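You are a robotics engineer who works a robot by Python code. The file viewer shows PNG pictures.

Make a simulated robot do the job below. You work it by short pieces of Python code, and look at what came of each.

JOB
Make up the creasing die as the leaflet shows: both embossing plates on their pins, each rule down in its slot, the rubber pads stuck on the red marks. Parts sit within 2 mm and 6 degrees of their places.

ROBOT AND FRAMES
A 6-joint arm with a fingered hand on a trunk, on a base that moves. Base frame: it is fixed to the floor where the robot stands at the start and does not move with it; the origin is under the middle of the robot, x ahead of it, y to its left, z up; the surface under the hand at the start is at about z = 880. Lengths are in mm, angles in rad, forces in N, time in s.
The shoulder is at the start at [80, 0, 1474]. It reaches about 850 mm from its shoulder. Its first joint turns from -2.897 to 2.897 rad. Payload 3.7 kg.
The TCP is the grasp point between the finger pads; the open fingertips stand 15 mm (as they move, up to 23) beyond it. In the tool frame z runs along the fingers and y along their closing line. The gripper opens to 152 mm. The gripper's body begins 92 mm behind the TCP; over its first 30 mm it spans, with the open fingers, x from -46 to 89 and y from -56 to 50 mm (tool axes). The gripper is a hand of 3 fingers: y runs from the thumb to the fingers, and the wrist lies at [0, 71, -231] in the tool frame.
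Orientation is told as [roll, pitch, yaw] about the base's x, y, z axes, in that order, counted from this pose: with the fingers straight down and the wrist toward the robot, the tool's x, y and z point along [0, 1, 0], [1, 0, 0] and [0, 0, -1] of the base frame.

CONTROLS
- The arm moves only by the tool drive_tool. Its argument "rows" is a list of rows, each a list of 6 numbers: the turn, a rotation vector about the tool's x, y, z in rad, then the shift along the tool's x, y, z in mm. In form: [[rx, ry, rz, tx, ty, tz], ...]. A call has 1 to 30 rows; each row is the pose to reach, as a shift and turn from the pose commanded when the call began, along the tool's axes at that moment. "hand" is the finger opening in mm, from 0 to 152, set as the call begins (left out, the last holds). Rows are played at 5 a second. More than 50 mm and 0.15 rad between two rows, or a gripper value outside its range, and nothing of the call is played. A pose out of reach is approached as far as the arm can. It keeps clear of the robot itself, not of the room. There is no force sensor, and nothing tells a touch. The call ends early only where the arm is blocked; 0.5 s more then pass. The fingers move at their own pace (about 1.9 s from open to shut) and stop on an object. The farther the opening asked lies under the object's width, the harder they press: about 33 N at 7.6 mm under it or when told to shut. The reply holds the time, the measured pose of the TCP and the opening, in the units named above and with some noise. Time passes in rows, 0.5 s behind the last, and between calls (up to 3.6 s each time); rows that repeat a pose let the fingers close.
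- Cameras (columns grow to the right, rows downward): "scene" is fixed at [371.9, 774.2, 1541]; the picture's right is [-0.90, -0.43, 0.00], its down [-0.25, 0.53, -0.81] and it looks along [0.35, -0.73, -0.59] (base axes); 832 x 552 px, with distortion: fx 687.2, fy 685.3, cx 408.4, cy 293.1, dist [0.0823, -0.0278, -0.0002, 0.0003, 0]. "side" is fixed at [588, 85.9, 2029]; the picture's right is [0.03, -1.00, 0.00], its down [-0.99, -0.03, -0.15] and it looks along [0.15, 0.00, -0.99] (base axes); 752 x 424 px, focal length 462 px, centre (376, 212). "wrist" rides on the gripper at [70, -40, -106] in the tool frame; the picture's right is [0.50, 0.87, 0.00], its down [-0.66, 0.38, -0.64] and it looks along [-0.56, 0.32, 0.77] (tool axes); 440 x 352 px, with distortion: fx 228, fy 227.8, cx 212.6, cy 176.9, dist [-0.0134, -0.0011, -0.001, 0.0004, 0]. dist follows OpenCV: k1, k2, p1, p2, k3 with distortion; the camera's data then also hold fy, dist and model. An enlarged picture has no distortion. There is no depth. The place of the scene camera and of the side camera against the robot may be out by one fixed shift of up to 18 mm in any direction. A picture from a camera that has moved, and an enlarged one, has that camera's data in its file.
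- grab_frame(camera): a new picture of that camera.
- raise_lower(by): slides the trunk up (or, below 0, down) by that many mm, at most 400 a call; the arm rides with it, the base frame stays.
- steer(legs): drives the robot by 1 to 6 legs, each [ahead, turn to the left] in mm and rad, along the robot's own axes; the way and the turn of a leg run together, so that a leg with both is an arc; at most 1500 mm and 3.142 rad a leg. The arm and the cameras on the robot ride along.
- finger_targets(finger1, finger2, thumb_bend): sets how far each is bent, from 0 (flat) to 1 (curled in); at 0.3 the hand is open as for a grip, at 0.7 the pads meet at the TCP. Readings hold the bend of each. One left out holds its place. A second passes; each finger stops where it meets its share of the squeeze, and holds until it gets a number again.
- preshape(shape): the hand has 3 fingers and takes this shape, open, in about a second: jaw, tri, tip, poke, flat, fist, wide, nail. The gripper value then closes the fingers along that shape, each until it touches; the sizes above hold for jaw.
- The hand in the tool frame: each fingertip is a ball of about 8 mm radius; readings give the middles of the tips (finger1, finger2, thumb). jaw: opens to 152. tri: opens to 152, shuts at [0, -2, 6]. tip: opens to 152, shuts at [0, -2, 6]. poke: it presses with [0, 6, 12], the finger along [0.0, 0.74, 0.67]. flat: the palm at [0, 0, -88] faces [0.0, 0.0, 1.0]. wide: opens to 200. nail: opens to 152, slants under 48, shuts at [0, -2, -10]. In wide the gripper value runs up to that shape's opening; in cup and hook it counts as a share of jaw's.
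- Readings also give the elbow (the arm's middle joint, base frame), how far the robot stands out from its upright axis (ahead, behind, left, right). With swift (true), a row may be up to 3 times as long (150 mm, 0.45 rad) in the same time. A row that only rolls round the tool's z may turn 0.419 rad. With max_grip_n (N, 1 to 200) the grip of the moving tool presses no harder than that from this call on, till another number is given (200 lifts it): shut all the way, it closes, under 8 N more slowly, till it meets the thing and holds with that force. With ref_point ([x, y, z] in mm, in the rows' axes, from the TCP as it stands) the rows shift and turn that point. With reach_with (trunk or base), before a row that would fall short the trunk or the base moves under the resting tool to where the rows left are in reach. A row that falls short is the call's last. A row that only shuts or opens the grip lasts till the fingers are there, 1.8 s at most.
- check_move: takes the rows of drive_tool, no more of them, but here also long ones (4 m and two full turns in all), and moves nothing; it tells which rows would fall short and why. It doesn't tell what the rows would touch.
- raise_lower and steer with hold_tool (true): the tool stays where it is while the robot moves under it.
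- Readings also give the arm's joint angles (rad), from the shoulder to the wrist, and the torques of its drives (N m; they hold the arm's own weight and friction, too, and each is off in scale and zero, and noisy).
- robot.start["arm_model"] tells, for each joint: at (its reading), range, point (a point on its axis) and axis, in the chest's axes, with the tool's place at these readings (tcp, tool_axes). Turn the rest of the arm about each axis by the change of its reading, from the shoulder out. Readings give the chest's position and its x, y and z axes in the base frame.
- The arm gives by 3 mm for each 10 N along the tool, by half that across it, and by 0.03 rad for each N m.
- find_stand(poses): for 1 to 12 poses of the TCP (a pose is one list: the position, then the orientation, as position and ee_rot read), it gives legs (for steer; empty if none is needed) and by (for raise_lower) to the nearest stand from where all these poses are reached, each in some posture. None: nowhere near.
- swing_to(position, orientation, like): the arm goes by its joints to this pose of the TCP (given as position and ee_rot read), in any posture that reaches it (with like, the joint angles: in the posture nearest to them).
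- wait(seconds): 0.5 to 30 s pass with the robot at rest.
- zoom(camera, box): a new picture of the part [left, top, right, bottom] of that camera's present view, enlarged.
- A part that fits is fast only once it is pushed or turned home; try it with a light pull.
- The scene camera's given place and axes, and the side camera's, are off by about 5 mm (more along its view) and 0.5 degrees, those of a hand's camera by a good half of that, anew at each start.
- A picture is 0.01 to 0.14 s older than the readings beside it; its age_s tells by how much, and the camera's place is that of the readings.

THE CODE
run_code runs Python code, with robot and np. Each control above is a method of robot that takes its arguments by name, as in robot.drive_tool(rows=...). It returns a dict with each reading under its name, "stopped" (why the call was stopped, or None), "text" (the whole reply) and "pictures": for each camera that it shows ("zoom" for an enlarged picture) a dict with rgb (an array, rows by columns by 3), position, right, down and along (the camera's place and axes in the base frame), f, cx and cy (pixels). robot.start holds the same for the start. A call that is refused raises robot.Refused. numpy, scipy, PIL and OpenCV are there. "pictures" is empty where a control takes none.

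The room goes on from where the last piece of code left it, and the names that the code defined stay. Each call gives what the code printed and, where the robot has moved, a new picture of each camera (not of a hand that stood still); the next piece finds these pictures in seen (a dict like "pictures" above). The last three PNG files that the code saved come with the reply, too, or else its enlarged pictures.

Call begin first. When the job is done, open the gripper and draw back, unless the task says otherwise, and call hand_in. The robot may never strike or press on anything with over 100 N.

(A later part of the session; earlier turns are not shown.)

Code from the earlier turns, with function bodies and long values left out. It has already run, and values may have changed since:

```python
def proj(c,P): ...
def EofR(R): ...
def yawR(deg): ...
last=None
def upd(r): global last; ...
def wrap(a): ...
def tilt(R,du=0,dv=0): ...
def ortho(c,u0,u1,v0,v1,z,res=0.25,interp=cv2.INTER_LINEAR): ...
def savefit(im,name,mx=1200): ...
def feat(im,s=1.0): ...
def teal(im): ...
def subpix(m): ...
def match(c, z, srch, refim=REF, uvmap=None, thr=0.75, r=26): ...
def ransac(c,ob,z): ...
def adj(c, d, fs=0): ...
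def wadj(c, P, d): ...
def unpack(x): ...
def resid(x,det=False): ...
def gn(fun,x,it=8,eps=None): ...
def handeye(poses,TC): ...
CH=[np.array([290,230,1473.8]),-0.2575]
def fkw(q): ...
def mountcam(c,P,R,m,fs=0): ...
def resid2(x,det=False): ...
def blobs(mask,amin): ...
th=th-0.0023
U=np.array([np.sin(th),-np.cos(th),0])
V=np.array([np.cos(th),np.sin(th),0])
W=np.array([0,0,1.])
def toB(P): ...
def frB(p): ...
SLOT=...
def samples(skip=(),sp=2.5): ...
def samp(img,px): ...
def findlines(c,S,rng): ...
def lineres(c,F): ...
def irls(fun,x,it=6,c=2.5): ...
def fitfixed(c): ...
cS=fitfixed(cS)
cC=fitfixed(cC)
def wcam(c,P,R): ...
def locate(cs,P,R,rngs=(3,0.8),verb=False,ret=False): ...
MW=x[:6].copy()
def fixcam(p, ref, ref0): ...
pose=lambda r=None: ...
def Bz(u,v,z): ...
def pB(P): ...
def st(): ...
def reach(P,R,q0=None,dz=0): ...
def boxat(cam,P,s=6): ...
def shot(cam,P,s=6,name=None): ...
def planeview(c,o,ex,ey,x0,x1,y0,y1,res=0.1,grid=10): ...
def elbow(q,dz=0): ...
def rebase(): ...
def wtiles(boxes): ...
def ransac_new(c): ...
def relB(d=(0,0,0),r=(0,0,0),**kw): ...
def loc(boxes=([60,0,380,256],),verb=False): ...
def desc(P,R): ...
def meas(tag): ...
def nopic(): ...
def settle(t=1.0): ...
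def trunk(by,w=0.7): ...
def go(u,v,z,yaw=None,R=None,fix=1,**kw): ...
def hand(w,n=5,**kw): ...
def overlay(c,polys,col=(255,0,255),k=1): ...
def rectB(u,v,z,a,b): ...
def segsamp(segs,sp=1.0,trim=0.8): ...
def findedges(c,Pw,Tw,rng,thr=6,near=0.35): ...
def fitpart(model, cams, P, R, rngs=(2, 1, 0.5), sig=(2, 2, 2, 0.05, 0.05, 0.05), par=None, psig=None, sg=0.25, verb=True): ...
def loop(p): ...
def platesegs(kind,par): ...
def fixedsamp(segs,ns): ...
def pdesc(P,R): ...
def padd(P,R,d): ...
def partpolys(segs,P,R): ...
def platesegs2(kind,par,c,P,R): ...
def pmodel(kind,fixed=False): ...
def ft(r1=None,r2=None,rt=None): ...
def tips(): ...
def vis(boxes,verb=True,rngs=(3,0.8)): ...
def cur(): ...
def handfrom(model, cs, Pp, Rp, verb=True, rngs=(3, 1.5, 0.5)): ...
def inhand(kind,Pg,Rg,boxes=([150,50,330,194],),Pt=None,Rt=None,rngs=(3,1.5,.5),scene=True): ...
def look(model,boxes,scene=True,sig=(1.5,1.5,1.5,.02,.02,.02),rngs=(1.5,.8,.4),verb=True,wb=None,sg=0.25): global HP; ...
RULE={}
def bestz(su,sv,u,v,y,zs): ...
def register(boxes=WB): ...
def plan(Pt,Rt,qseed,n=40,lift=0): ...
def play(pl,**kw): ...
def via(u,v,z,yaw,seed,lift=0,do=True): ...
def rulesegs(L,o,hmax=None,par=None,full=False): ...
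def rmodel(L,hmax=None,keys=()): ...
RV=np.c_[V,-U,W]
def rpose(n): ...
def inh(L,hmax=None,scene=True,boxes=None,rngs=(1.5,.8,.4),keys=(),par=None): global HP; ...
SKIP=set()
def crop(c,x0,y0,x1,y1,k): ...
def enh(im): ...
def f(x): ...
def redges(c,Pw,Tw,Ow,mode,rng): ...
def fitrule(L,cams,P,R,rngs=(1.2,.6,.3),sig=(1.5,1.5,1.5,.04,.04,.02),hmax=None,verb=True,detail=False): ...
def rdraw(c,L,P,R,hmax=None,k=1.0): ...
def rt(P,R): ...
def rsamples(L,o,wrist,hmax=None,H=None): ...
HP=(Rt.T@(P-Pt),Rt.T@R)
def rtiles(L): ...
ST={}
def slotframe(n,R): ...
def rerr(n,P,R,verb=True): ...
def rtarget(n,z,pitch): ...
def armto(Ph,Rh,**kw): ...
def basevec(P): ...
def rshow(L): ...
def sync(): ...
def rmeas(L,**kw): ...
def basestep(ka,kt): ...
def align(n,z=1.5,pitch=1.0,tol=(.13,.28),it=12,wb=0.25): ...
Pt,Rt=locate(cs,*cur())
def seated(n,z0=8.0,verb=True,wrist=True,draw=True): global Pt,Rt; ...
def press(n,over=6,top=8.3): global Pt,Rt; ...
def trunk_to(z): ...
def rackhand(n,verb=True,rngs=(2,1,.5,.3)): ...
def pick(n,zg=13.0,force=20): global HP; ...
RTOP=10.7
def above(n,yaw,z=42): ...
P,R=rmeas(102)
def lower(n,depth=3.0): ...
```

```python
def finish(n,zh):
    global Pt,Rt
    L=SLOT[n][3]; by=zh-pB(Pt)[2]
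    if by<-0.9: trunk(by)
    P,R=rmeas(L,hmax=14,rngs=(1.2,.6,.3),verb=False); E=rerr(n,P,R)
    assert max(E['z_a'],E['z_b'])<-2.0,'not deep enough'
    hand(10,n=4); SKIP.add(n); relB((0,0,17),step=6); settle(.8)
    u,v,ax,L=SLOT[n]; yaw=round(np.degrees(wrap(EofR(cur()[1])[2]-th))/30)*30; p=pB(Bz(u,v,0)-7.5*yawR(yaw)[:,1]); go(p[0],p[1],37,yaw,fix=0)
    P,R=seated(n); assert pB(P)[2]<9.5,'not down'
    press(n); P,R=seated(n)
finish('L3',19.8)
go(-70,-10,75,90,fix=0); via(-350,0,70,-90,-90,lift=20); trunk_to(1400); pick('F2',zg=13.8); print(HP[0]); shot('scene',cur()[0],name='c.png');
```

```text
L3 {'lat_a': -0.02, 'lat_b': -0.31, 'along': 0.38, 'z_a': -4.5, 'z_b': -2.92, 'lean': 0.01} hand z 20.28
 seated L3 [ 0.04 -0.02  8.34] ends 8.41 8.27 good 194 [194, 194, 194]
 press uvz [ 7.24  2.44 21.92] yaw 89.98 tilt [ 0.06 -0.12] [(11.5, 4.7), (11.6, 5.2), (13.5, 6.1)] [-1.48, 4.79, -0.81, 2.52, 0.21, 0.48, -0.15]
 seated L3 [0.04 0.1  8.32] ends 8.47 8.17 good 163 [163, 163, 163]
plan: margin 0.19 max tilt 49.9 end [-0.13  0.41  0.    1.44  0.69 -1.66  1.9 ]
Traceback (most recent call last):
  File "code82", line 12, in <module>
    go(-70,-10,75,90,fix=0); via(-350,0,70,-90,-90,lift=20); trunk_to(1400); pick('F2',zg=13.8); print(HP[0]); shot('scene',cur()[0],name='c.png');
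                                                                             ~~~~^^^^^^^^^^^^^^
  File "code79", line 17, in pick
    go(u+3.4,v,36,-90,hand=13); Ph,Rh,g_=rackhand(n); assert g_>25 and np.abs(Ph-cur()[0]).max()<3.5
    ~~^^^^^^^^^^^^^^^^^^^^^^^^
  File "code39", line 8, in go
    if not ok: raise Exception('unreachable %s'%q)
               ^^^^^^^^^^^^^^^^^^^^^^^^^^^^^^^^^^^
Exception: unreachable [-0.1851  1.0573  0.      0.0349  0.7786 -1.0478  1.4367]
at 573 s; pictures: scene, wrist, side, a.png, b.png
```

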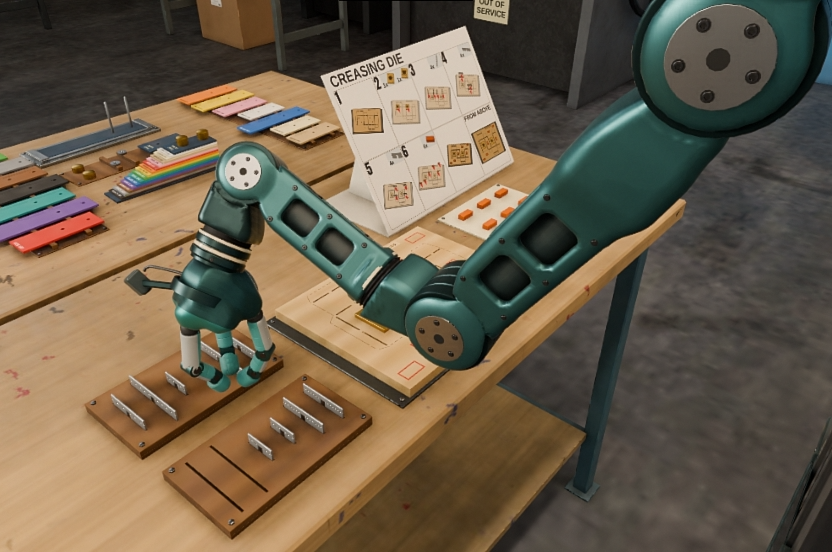

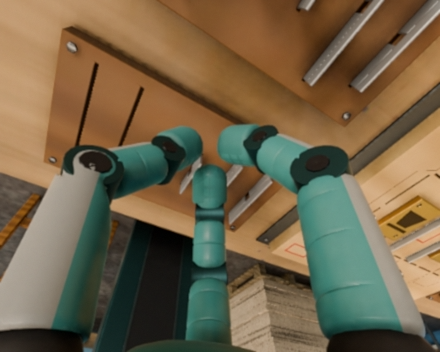

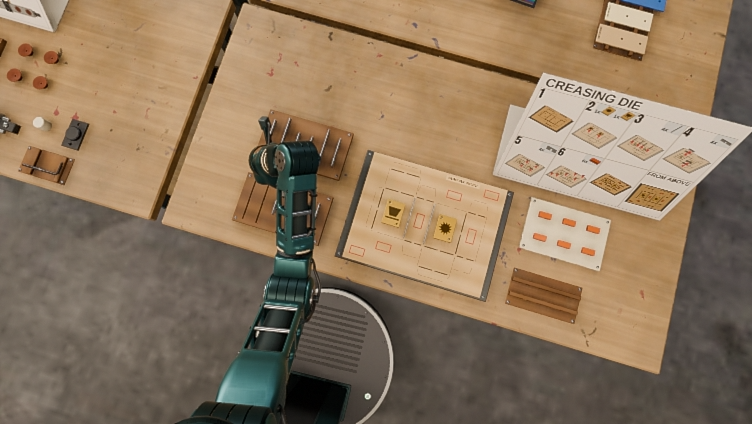

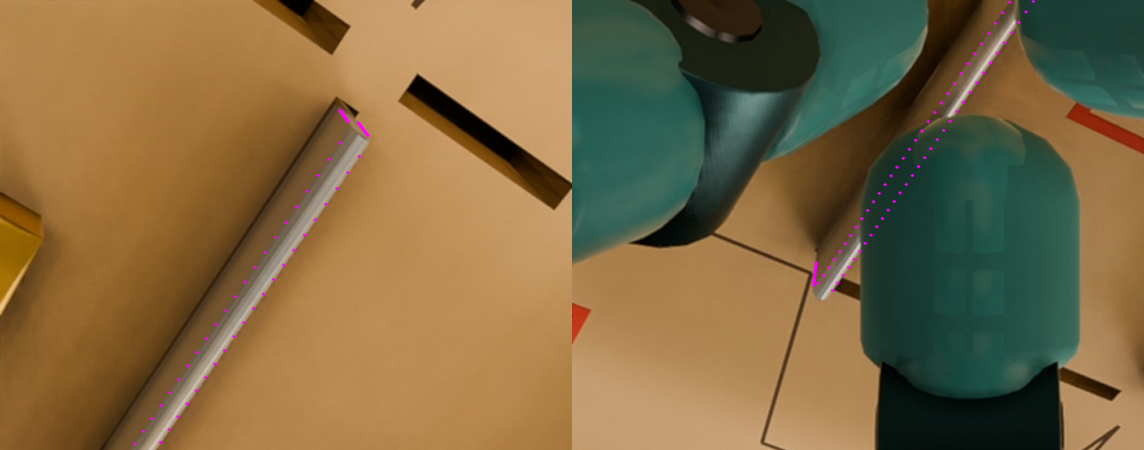

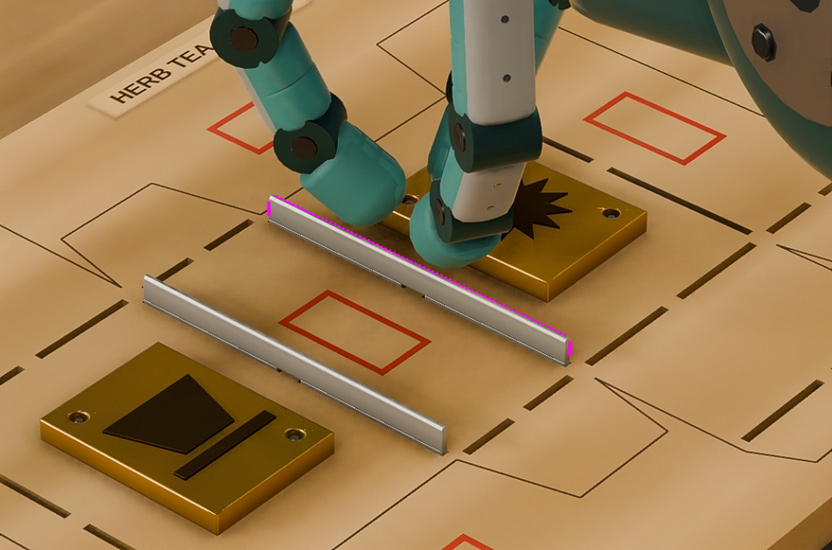

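```python
def trunk_to(z):
    by=z-last['chest position'][2]
    if abs(by)>8: upd(robot.raise_lower(by=float(by),hold_tool=True)); settle(.8)
    cur()
st(); print(last['chest position'],toB(CH[0])); print(reach(Bz(-400,105,12),yawR(-90)))
trunk_to(1385); pick('F2',zg=13.8); print(HP[0]); shot('scene',cur()[0],name='c.png');
```

```text
t 573.0 uvz [-351.04   -1.13   69.52] yaw -89.72 tilt [0.24 0.34] w 10.5 q [-0.136, 0.45, 0.0, 1.614, 0.705, -1.826, 2.03] tips [[13.2, 7.2, 5.9], [-12.1, 7.3, 5.8], [0.2, -13.8, 6.7]]
[302.4, 285.6, 1399.6] [-192.8215 -500.7826 1398.6   ]
(array([-0.184 ,  0.8895,  0.    ,  0.5511,  0.7008, -1.314 ,  1.6753]), True, np.float64(0.52))
  hand [-400.66  105.95   37.72] cur [-400.99  105.25   36.82] good 73
  hand [-401.42  104.67   29.07] cur [-401.71  105.02   28.74] good 82
  hand [-401.43  104.67   29.06] cur [-401.71  105.02   28.74] good 83
  hand [-400.03  104.64   28.89] cur [-400.17  104.6    27.64] good 76
  hand [-399.96  104.94   13.79] cur [-399.96  105.01   13.01] good 68
[(6.0, 5.2), (6.6, 5.2), (8.8, 7.0)]
[(6.0, 5.2), (6.5, 4.8), (8.8, 7.0)]
[ 0.0772 -4.0471  2.0821]
at 590 s; pictures: scene, wrist, side, a.png, c.png
```

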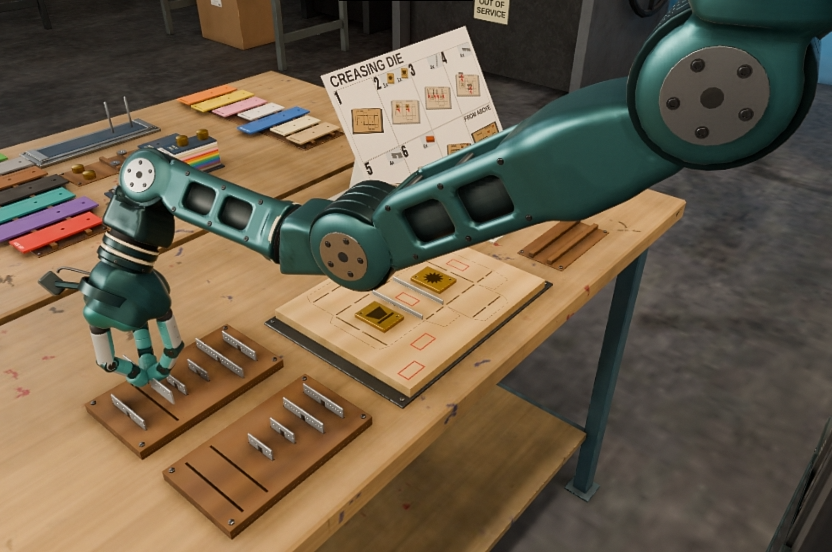

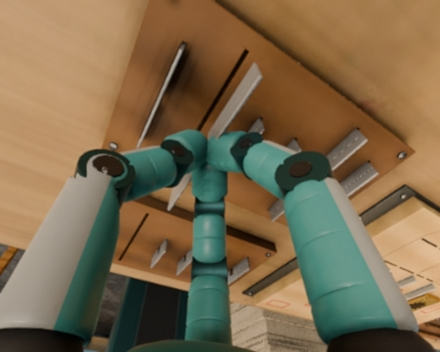

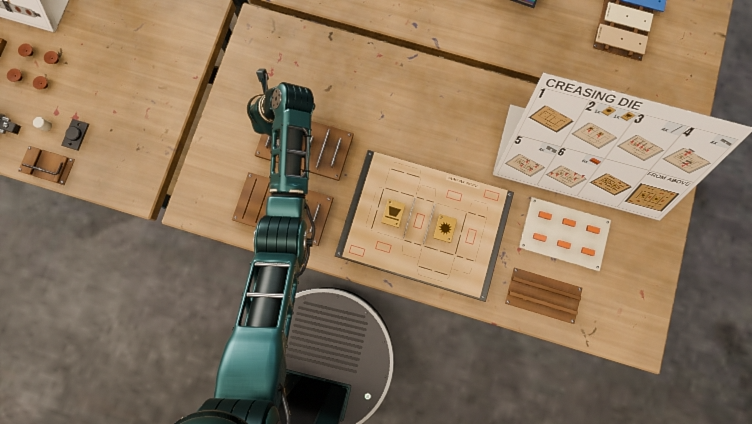

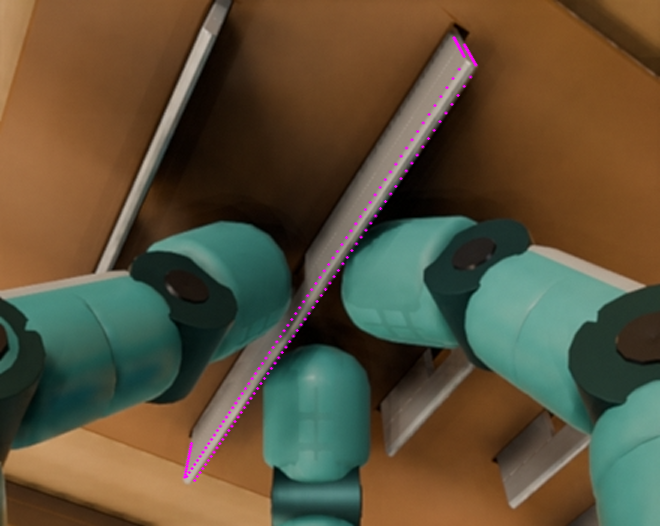

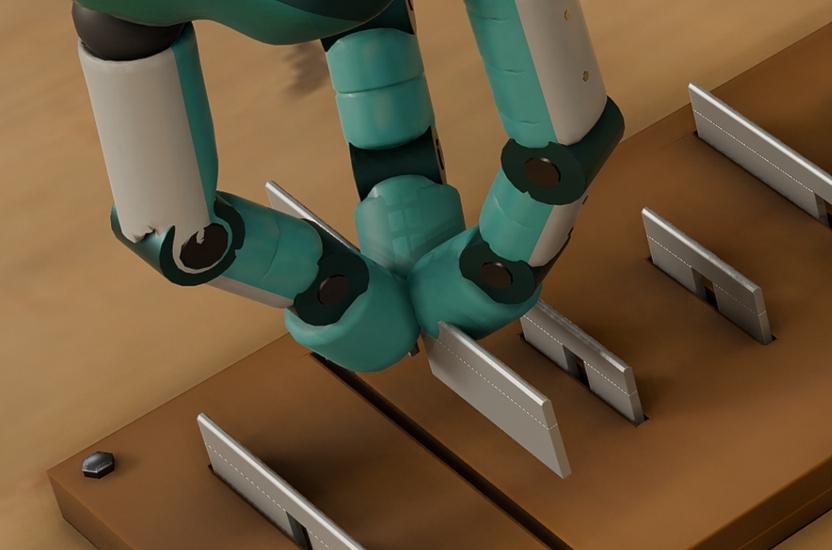

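```python
go(-370,-20,80,-90,fix=0); trunk_to(1465); via(-110,0,75,90,90,lift=20); above('L1',90)
ok=align('L1',tol=(.13,.24)); print(ok); P,R=rmeas(102); E=rerr('L1',P,R)
if ok: E=lower('L1',3.5)
rshow(102)
```

```text
plan: margin 0.15 max tilt 49.6 end [ 0.1   0.39  0.    1.48 -0.71 -1.77 -1.79]
 multi [160, 199, 200, 200, 200]
 rulefit n [101, 61, 85] good [91, 54, 54] med 0.71 sd [0.01 0.01 0.01] [0.03 0.02 0.01]
 in tool [-0.15 -3.6   2.56] [-2.23 -1.17 -0.1 ] [ 0.31 -2.73 24.94]
  L1 {'lat_a': -0.81, 'lat_b': -1.09, 'along': -0.49, 'z_a': 17.77, 'z_b': 15.73, 'lean': 2.19} hand z 41.69
 rulefit n [102, 61, 75] good [100, 54, 40] med 0.83 sd [0.01 0.01 0.02] [0.03 0.03 0.01]
 in tool [-0.09 -3.63  2.5 ] [-2.12 -1.32 -0.05] [ 0.43 -2.8  24.88]
  L1 {'lat_a': -0.35, 'lat_b': 0.27, 'along': 0.67, 'z_a': 5.74, 'z_b': 7.63, 'lean': 0.13} hand z 31.45
  L1 {'lat_a': -0.36, 'lat_b': 0.27, 'along': 0.67, 'z_a': 5.74, 'z_b': 7.63, 'lean': 0.12} hand z 31.45
   arm
  L1 {'lat_a': 0.25, 'lat_b': -0.01, 'along': 0.86, 'z_a': 2.53, 'z_b': 3.74, 'lean': -0.23} hand z 27.87
   base (2.1, 0)
  L1 {'lat_a': 0.13, 'lat_b': -0.09, 'along': -0.09, 'z_a': 2.45, 'z_b': 3.72, 'lean': -0.31} hand z 27.82
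True
 rulefit n [101, 61, 78] good [101, 55, 44] med 0.65 sd [0.01 0.01 0.02] [0.03 0.03 0.01]
 in tool [-0.07 -3.69  2.32] [-2.23 -1.3  -0.04] [ 0.44 -2.82 24.7 ]
  L1 {'lat_a': 0.15, 'lat_b': -0.09, 'along': -0.07, 'z_a': 2.61, 'z_b': 3.92, 'lean': -0.2} hand z 27.82
 rulefit n [63, 59, 37] good [63, 55, 30] med 1.04 sd [0.01 0.01 0.03] [0.11 0.07 0.01]
 in tool [-0.02 -3.66  2.37] [-1.32 -0.6  -0.07] [ 0.22 -3.14 24.76]
  L1 {'lat_a': 0.45, 'lat_b': 0.24, 'along': -0.15, 'z_a': -4.23, 'z_b': -1.61, 'lean': -1.03} hand z 21.68
   hand short by -0.03
at 616 s; pictures: scene, wrist, side, a.png, b.png
```

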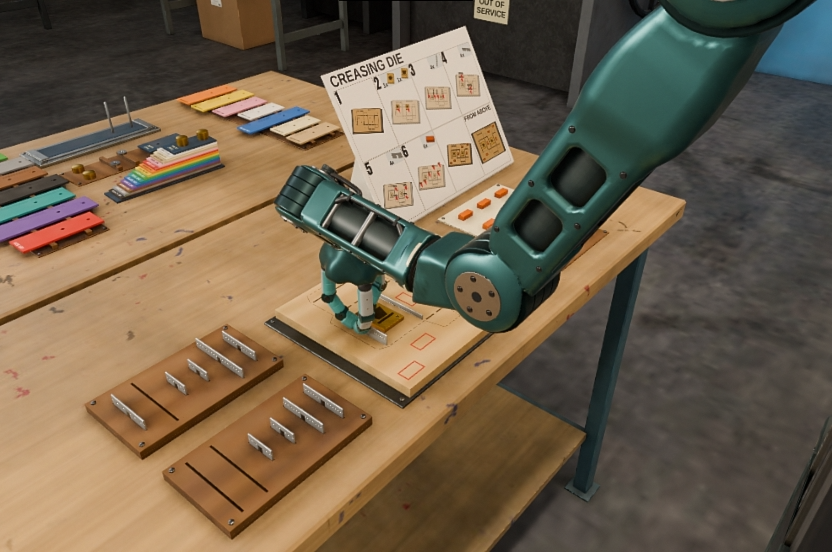

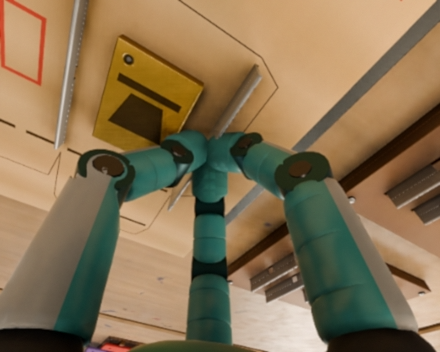

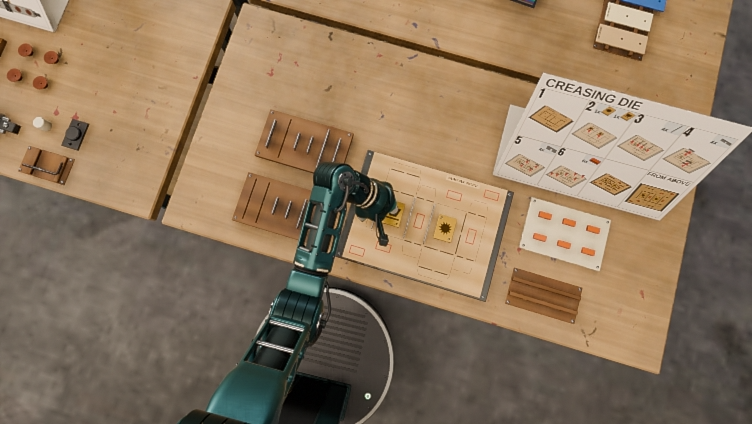

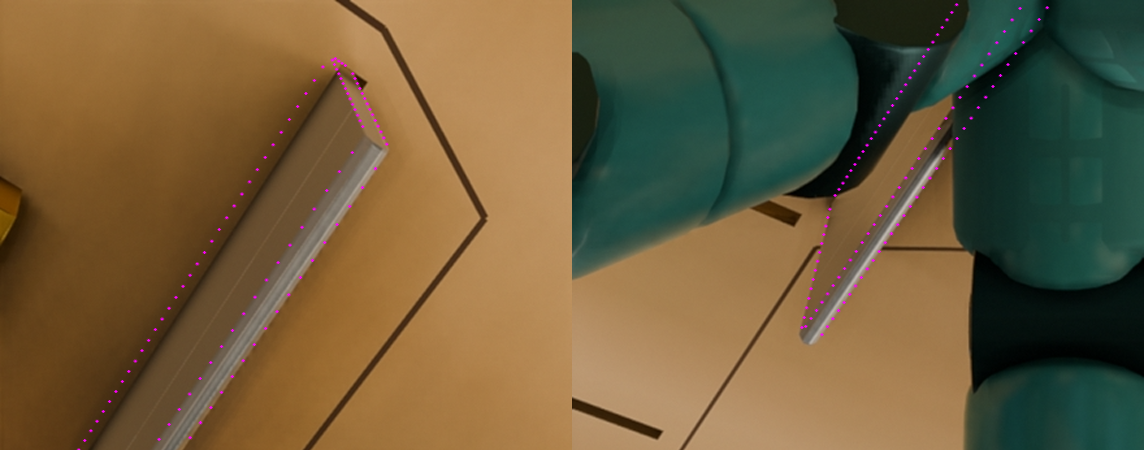

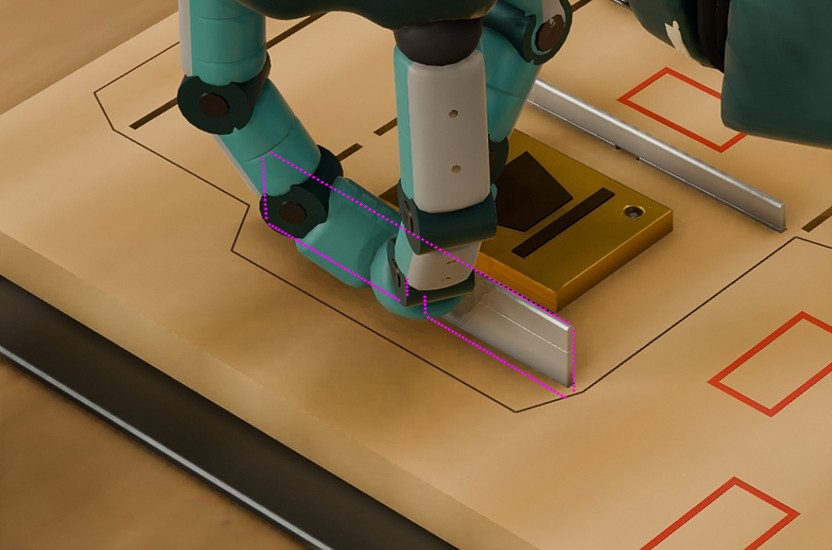

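```python
finish('L1',19.8)
go(-90,-10,75,90,fix=0); via(-320,0,70,-90,-90,lift=20); trunk_to(1400); pick('F5',zg=13.8); print(HP[0])
go(-330,-10,80,-90,fix=0); trunk_to(1455); via(-40,0,78,90,90,lift=20); above('L4',90)
ok=align('L4',tol=(.13,.24)); print(ok); P,R=rmeas(102); E=rerr('L4',P,R)
if ok: E=lower('L4',3.5)
rshow(102)
```

```text
L1 {'lat_a': 0.3, 'lat_b': 0.14, 'along': -0.32, 'z_a': -5.99, 'z_b': -3.17, 'lean': -0.57} hand z 19.77
 seated L1 [-130.     -0.18    8.32] ends 8.34 8.30 good 188 [188, 187, 184]
 press uvz [-122.97    1.26   22.39] yaw 90.21 tilt [-0.01  0.39] [(11.9, 6.3), (12.0, 6.0), (13.0, 5.8)] [-1.09, 3.74, -0.88, 2.68, 0.18, 0.58, -0.13]
 seated L1 [-130.03   -0.14    8.31] ends 8.34 8.28 good 181 [181, 181, 181]
plan: margin 0.14 max tilt 48.1 end [-0.06  0.39  0.    1.47  0.7  -1.72  1.85]
  hand [-299.55  104.36   35.08] cur [-300.06  103.73   35.54] good 78
  hand [-299.75  104.64   30.05] cur [-300.34  104.24   28.9 ] good 83
  hand [-298.78  105.28   29.16] cur [-299.33  104.26   28.56] good 70
  hand [-298.73  105.22   14.71] cur [-299.2   104.53   13.92] good 67
[(6.5, 4.9), (6.6, 5.0), (8.7, 6.6)]
[(6.5, 4.9), (6.6, 5.0), (8.7, 6.6)]
[-0.2234 -3.2733  3.0021]
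plan: margin 0.15 max tilt 50.9 end [ 0.27  0.42  0.    1.48 -0.69 -1.69 -1.94]
 multi [229, 232, 231, 231, 229]
 rulefit n [103, 61, 114] good [99, 57, 76] med 0.75 sd [0.01 0.01 0.01] [0.03 0.02 0.01]
 in tool [-0.04 -3.49  4.54] [-1.14  2.63 -0.05] [-1.06 -3.04 26.92]
  L4 {'lat_a': -0.79, 'lat_b': -0.88, 'along': -0.78, 'z_a': 14.1, 'z_b': 18.27, 'lean': 0.95} hand z 43.09
 rulefit n [95, 61, 134] good [93, 57, 114] med 0.82 sd [0.01 0.01 0.01] [0.03 0.02 0.01]
 in tool [-0.07 -3.44  4.72] [-1.02  2.53 -0.01] [-1.06 -3.04 27.1 ]
  L4 {'lat_a': -1.24, 'lat_b': -1.44, 'along': -0.09, 'z_a': 5.73, 'z_b': 7.9, 'lean': 0.04} hand z 33.87
  L4 {'lat_a': -1.24, 'lat_b': -1.44, 'along': -0.09, 'z_a': 5.74, 'z_b': 7.9, 'lean': 0.04} hand z 33.87
   arm
  L4 {'lat_a': 0.54, 'lat_b': 0.33, 'along': -0.03, 'z_a': 2.52, 'z_b': 4.01, 'lean': -0.29} hand z 30.31
   arm
  L4 {'lat_a': -1.43, 'lat_b': -1.64, 'along': -1.03, 'z_a': 0.37, 'z_b': 1.77, 'lean': -0.28} hand z 28.11
   arm
  L4 {'lat_a': 0.38, 'lat_b': 0.17, 'along': 0.97, 'z_a': 1.75, 'z_b': 3.87, 'lean': 0.05} hand z 29.87
   arm
  L4 {'lat_a': 0.55, 'lat_b': 0.35, 'along': -0.56, 'z_a': 1.55, 'z_b': 3.66, 'lean': 0.06} hand z 29.66
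   arm
  L4 {'lat_a': 0.57, 'lat_b': 0.37, 'along': -0.53, 'z_a': 1.53, 'z_b': 3.65, 'lean': 0.06} hand z 29.65
   arm
  L4 {'lat_a': 0.56, 'lat_b': 0.36, 'along': -0.53, 'z_a': 1.53, 'z_b': 3.64, 'lean': 0.06} hand z 29.64
   arm
  L4 {'lat_a': 0.53, 'lat_b': 0.33, 'along': 0.85, 'z_a': 1.3, 'z_b': 3.39, 'lean': 0.07} hand z 29.40
   arm
  L4 {'lat_a': -0.84, 'lat_b': -1.03, 'along': 0.68, 'z_a': 2.23, 'z_b': 4.15, 'lean': 0.06} hand z 30.25
   base (2.1, -1)
  L4 {'lat_a': -0.06, 'lat_b': -0.09, 'along': 0.17, 'z_a': 2.11, 'z_b': 4.21, 'lean': 0.06} hand z 30.22
True
 rulefit n [102, 61, 132] good [88, 56, 100] med 0.71 sd [0.01 0.01 0.01] [0.03 0.02 0.01]
 in tool [-0.01 -3.49  4.71] [-0.83  2.57  0.01] [-1.02 -3.16 27.08]
  L4 {'lat_a': 0.08, 'lat_b': 0.01, 'along': 0.21, 'z_a': 2.08, 'z_b': 4.27, 'lean': -0.13} hand z 30.21
 rulefit n [64, 59, 49] good [60, 57, 41] med 0.88 sd [0.01 0.01 0.03] [0.11 0.07 0.01]
 in tool [-0.   -3.51  4.63] [-0.78  2.64 -0.01] [-1.03 -3.21 27.  ]
  L4 {'lat_a': 0.18, 'lat_b': 0.15, 'along': 0.06, 'z_a': -3.78, 'z_b': -1.47, 'lean': -0.17} hand z 24.34
   hand short by -0.30
at 693 s; pictures: scene, wrist, side, a.png, b.png
```

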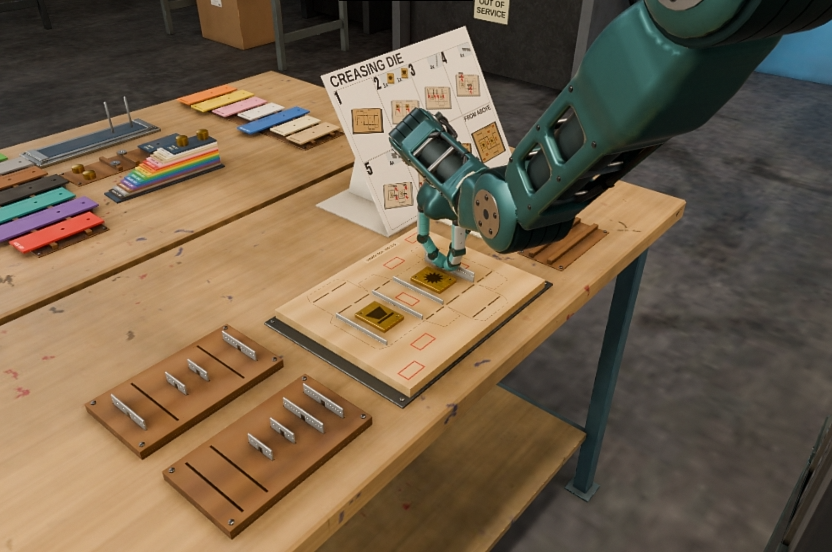

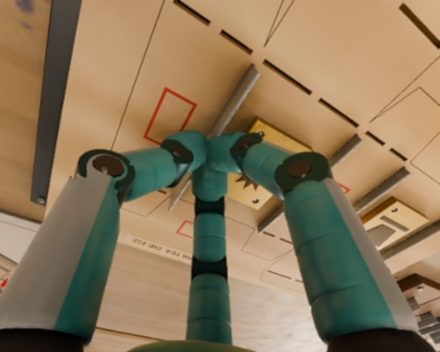

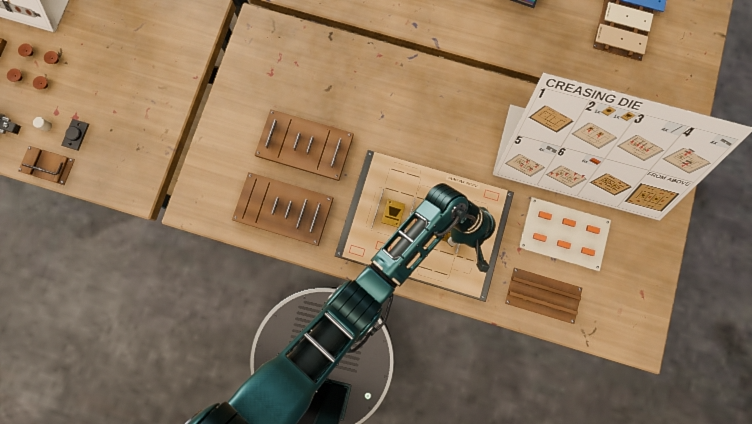

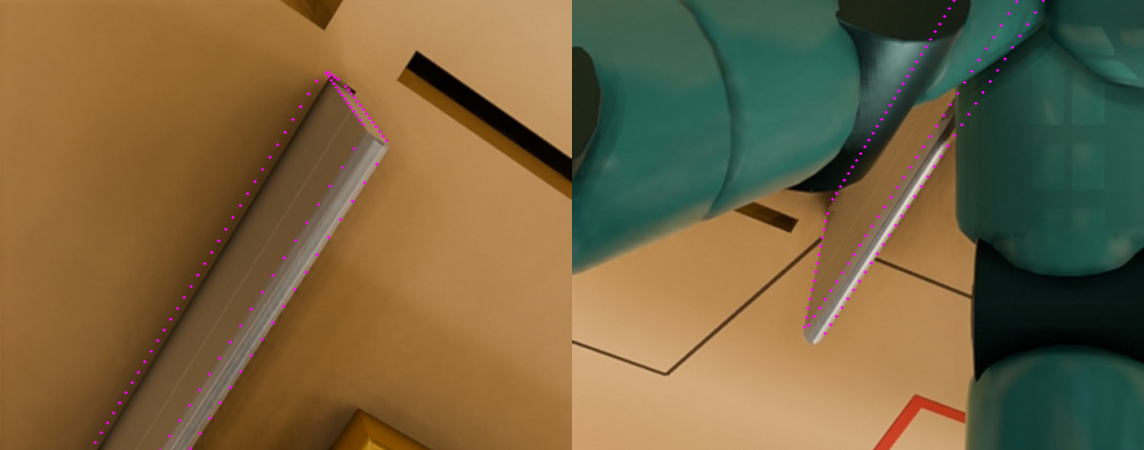

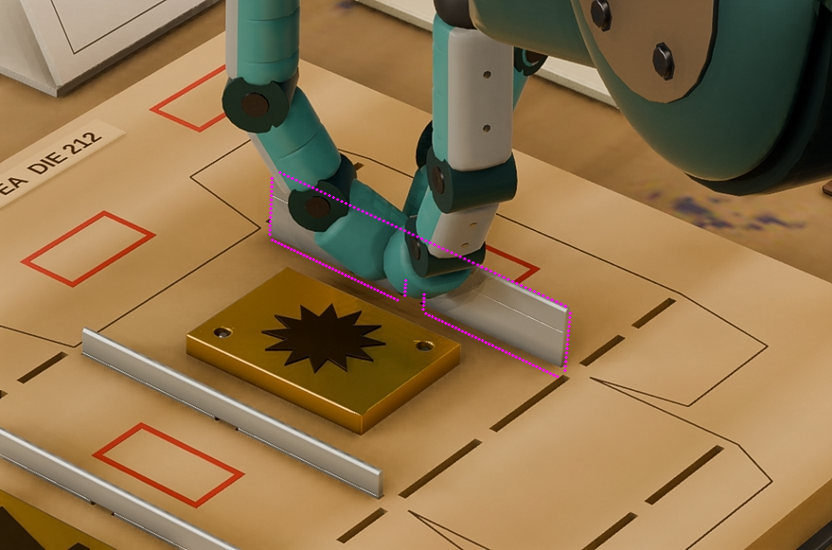

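```python
finish('L4',20)
def pick(n,zg=13.0,force=20):
    global HP
    u,v,L=RULE[n]; tg=np.array([u+3.4,v,zg]); gmin=20
    go(u+3.4,v,36,-90,hand=13); Ph,Rh,g_=rackhand(n); assert g_>gmin and np.abs(Ph-cur()[0]).max()<3.5
    relB(tg+[0,0,15]-pB(Ph),step=6); settle()
    for i in range(5):
        Ph,Rh,g_=rackhand(n); e=tg-pB(Ph)
        if abs(e[0])<.6 and abs(e[1])<1.0: break
        relB((e[0],e[1],0)); settle()
    assert abs(e[0])<1.0 and g_>gmin
    trunk(e[2]); Ph,Rh,g_=rackhand(n); e=tg-pB(Ph); assert np.abs(e).max()<2,e
    if e[2]<-.8: trunk(-1.1); Ph,Rh,g_=rackhand(n)
    savefit(rdraw(*ST['rack'],14,k=1.5),'c.png')
    hand(0,n=6,max_grip_n=force); print(tips())
    HP=(Rh.T@(Bz(u,v,RTOP)-Ph)-[0,0,0.3],Rh.T@RV)
    trunk(10); relB((0,0,22),step=8); settle(); print(tips())
go(-40,-10,75,90,fix=0); trunk_to(1465); via(-290,-40,62,-90,-90,lift=25); pick('N6'); print(HP[0])
via(20,-55,60,180,180,lift=5); above('M3',180)
```

```text
L4 {'lat_a': 0.3, 'lat_b': 0.29, 'along': 0.03, 'z_a': -7.95, 'z_b': -5.65, 'lean': -0.32} hand z 20.19
 seated L4 [79.93  0.09  8.33] ends 8.33 8.33 good 178 [177, 177, 178]
 press uvz [88.23 -0.47 22.67] yaw 90.01 tilt [0.09 0.1 ] [(13.3, 5.9), (12.5, 6.0), (13.7, 6.7)] [-0.55, 7.07, -0.88, 3.88, -0.17, 0.19, -0.22]
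 seated L4 [79.95  0.1   8.31] ends 8.34 8.28 good 168 [167, 168, 168]
plan: margin 0.15 max tilt 49.1 end [ 0.    0.26  0.    1.64  0.72 -1.78  1.83]
  hand [-263.91  -63.84   37.  ] cur [-264.1   -64.27   36.7 ] good 67
  hand [-263.27  -66.21   27.16] cur [-263.37  -66.68   26.63] good 85
  hand [-264.55  -64.69   27.06] cur [-264.64  -64.26   27.08] good 89
  hand [-264.93  -64.06   13.27] cur [-264.49  -64.06   12.65] good 64
[(6.7, 5.6), (7.2, 4.8), (8.4, 7.2)]
[(6.7, 5.6), (7.2, 4.8), (8.4, 7.2)]
[-0.9441 -3.0638  2.2759]
plan: margin 0.21 max tilt 3.6 end [ 0.7   0.22  0.    1.71  0.4  -1.35  2.53]
 multi [124, 124, 124, 124, 124]
 rulefit n [85, 35, 54] good [70, 15, 39] med 1.44 sd [0.01 0.01 0.02] [0.06 0.03 0.02]
 in tool [-0.99 -3.39  2.28] [-1.92 -1.12 -0.61] [-0.56 -2.64 24.66]
  M3 {'lat_a': -0.18, 'lat_b': 0.31, 'along': 0.43, 'z_a': 19.15, 'z_b': 17.88, 'lean': 1.92} hand z 43.17
 rulefit n [87, 34, 57] good [82, 20, 40] med 0.86 sd [0.01 0.01 0.02] [0.06 0.03 0.01]
 in tool [-0.9  -3.34  2.13] [-1.44 -1.6  -0.6 ] [-0.27 -2.77 24.52]
  M3 {'lat_a': -0.46, 'lat_b': -0.44, 'along': 0.35, 'z_a': 6.82, 'z_b': 7.13, 'lean': -0.6} hand z 31.35
at 743 s; pictures: scene, wrist, side, c.png, a.png, b.png
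```

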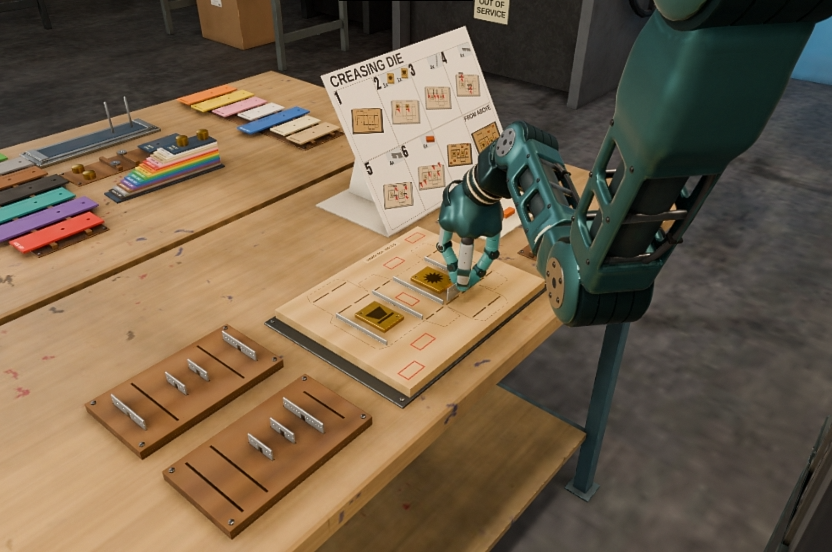

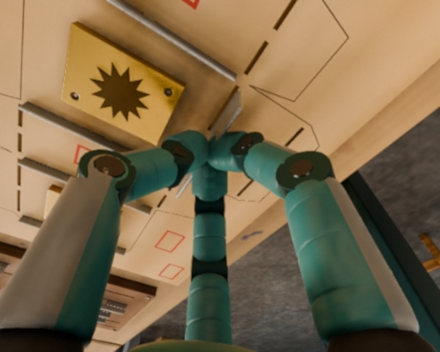

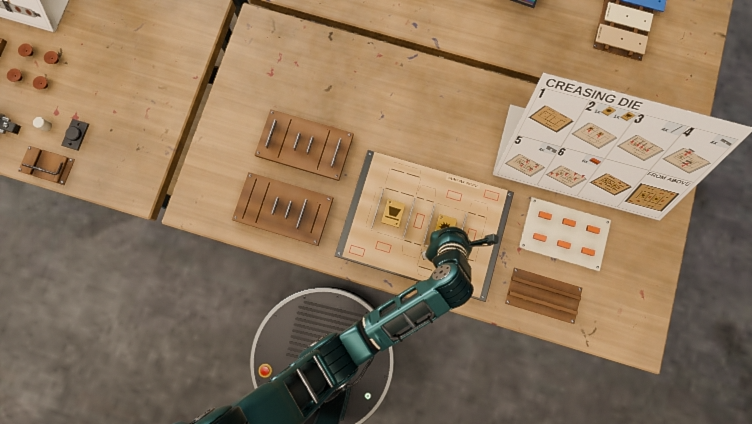

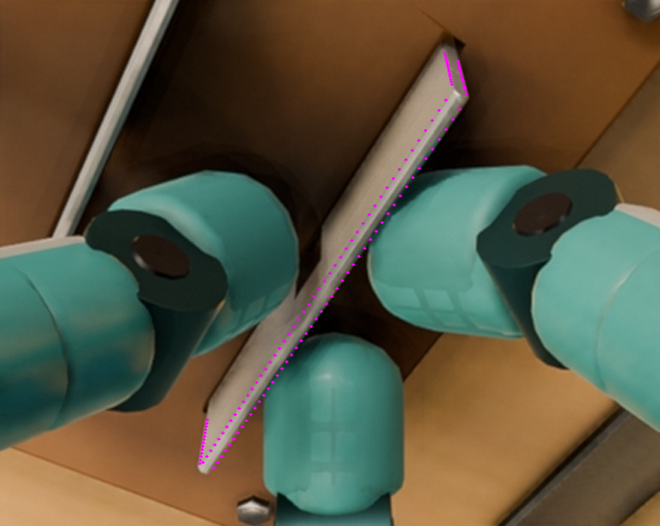

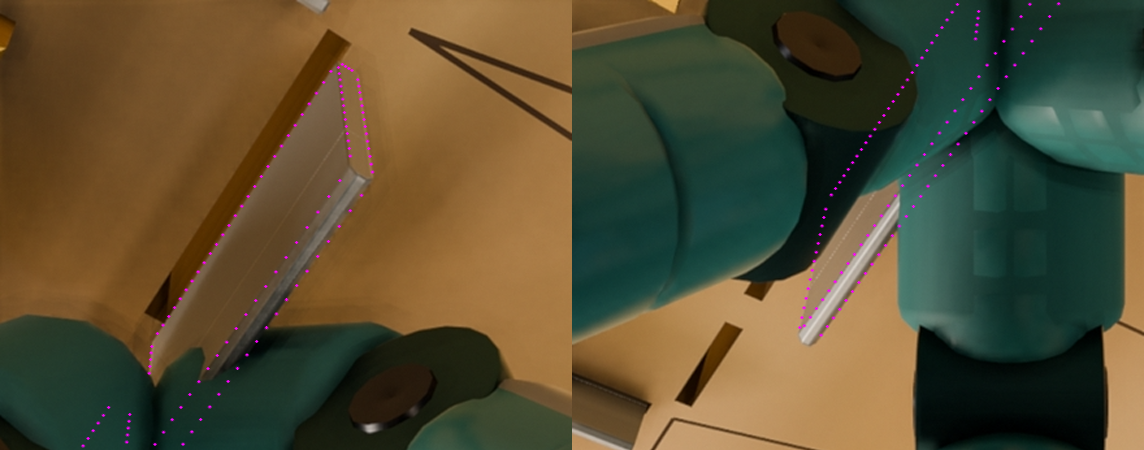

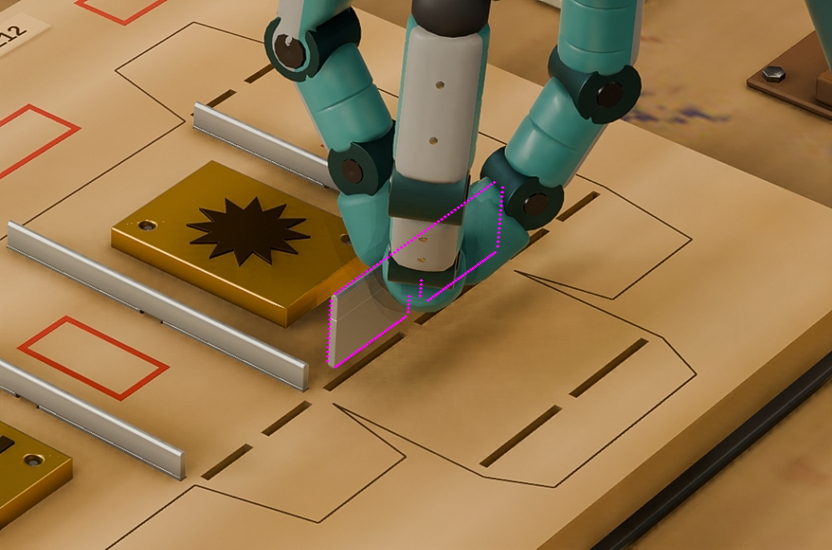

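```python
def insert(n,pitch=1.2,tries=3):
    L=SLOT[n][3]
    for k in range(tries):
        ok=align(n,pitch=pitch,tol=(.14,.26),it=14); P,R=rmeas(L); E=rerr(n,P,R)
        if not ok or abs(.75*E['lat_a']+.25*E['lat_b'])>.24 or abs(E['along'])>.38: continue
        E=lower(n,3.5); rshow(L)
        if max(E['z_a'],E['z_b'])<-1.2: return True
        print('blocked; lifting'); trunk(5); rmeas(L,rngs=(1.5,.8,.4,.3))
    rshow(L); return False
print(insert('M3'))
```

```text
M3 {'lat_a': -0.46, 'lat_b': -0.44, 'along': 0.35, 'z_a': 6.82, 'z_b': 7.13, 'lean': -0.6} hand z 31.35
   arm
  M3 {'lat_a': 0.81, 'lat_b': 0.84, 'along': -0.37, 'z_a': 1.38, 'z_b': 2.65, 'lean': 0.07} hand z 26.42
   arm
  M3 {'lat_a': -1.12, 'lat_b': -1.09, 'along': 0.44, 'z_a': 1.1, 'z_b': 2.37, 'lean': 0.08} hand z 26.14
   arm
  M3 {'lat_a': -0.35, 'lat_b': -0.32, 'along': -0.14, 'z_a': 1.93, 'z_b': 3.21, 'lean': 0.07} hand z 26.98
   arm
  M3 {'lat_a': -0.35, 'lat_b': -0.31, 'along': -0.13, 'z_a': 1.92, 'z_b': 3.21, 'lean': 0.08} hand z 26.97
   arm
  M3 {'lat_a': 0.45, 'lat_b': 0.48, 'along': -0.72, 'z_a': 0.76, 'z_b': 2.03, 'lean': 0.08} hand z 25.80
   base (0, -1)
  M3 {'lat_a': -0.02, 'lat_b': 0.14, 'along': 0.06, 'z_a': 0.76, 'z_b': 2.04, 'lean': 0.08} hand z 25.80
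 rulefit n [86, 34, 54] good [85, 18, 39] med 0.79 sd [0.01 0.01 0.03] [0.06 0.03 0.02]
 in tool [-0.84 -3.24  2.14] [-1.16 -1.4  -0.74] [-0.29 -2.78 24.53]
  M3 {'lat_a': -0.09, 'lat_b': 0.24, 'along': 0.04, 'z_a': 0.62, 'z_b': 2.15, 'lean': -0.2} hand z 25.80
 rulefit n [51, 41, 26] good [49, 21, 24] med 0.86 sd [0.01 0.04 0.05] [0.13 0.15 0.02]
 in tool [-1.   -3.23  2.09] [-2.12 -0.88 -0.88] [-0.66 -2.4  24.47]
  M3 {'lat_a': -0.45, 'lat_b': 0.05, 'along': -0.16, 'z_a': -3.49, 'z_b': -1.31, 'lean': 0.77} hand z 21.95
   hand short by 0.27
True
at 755 s; pictures: scene, wrist, side, a.png, b.png
```

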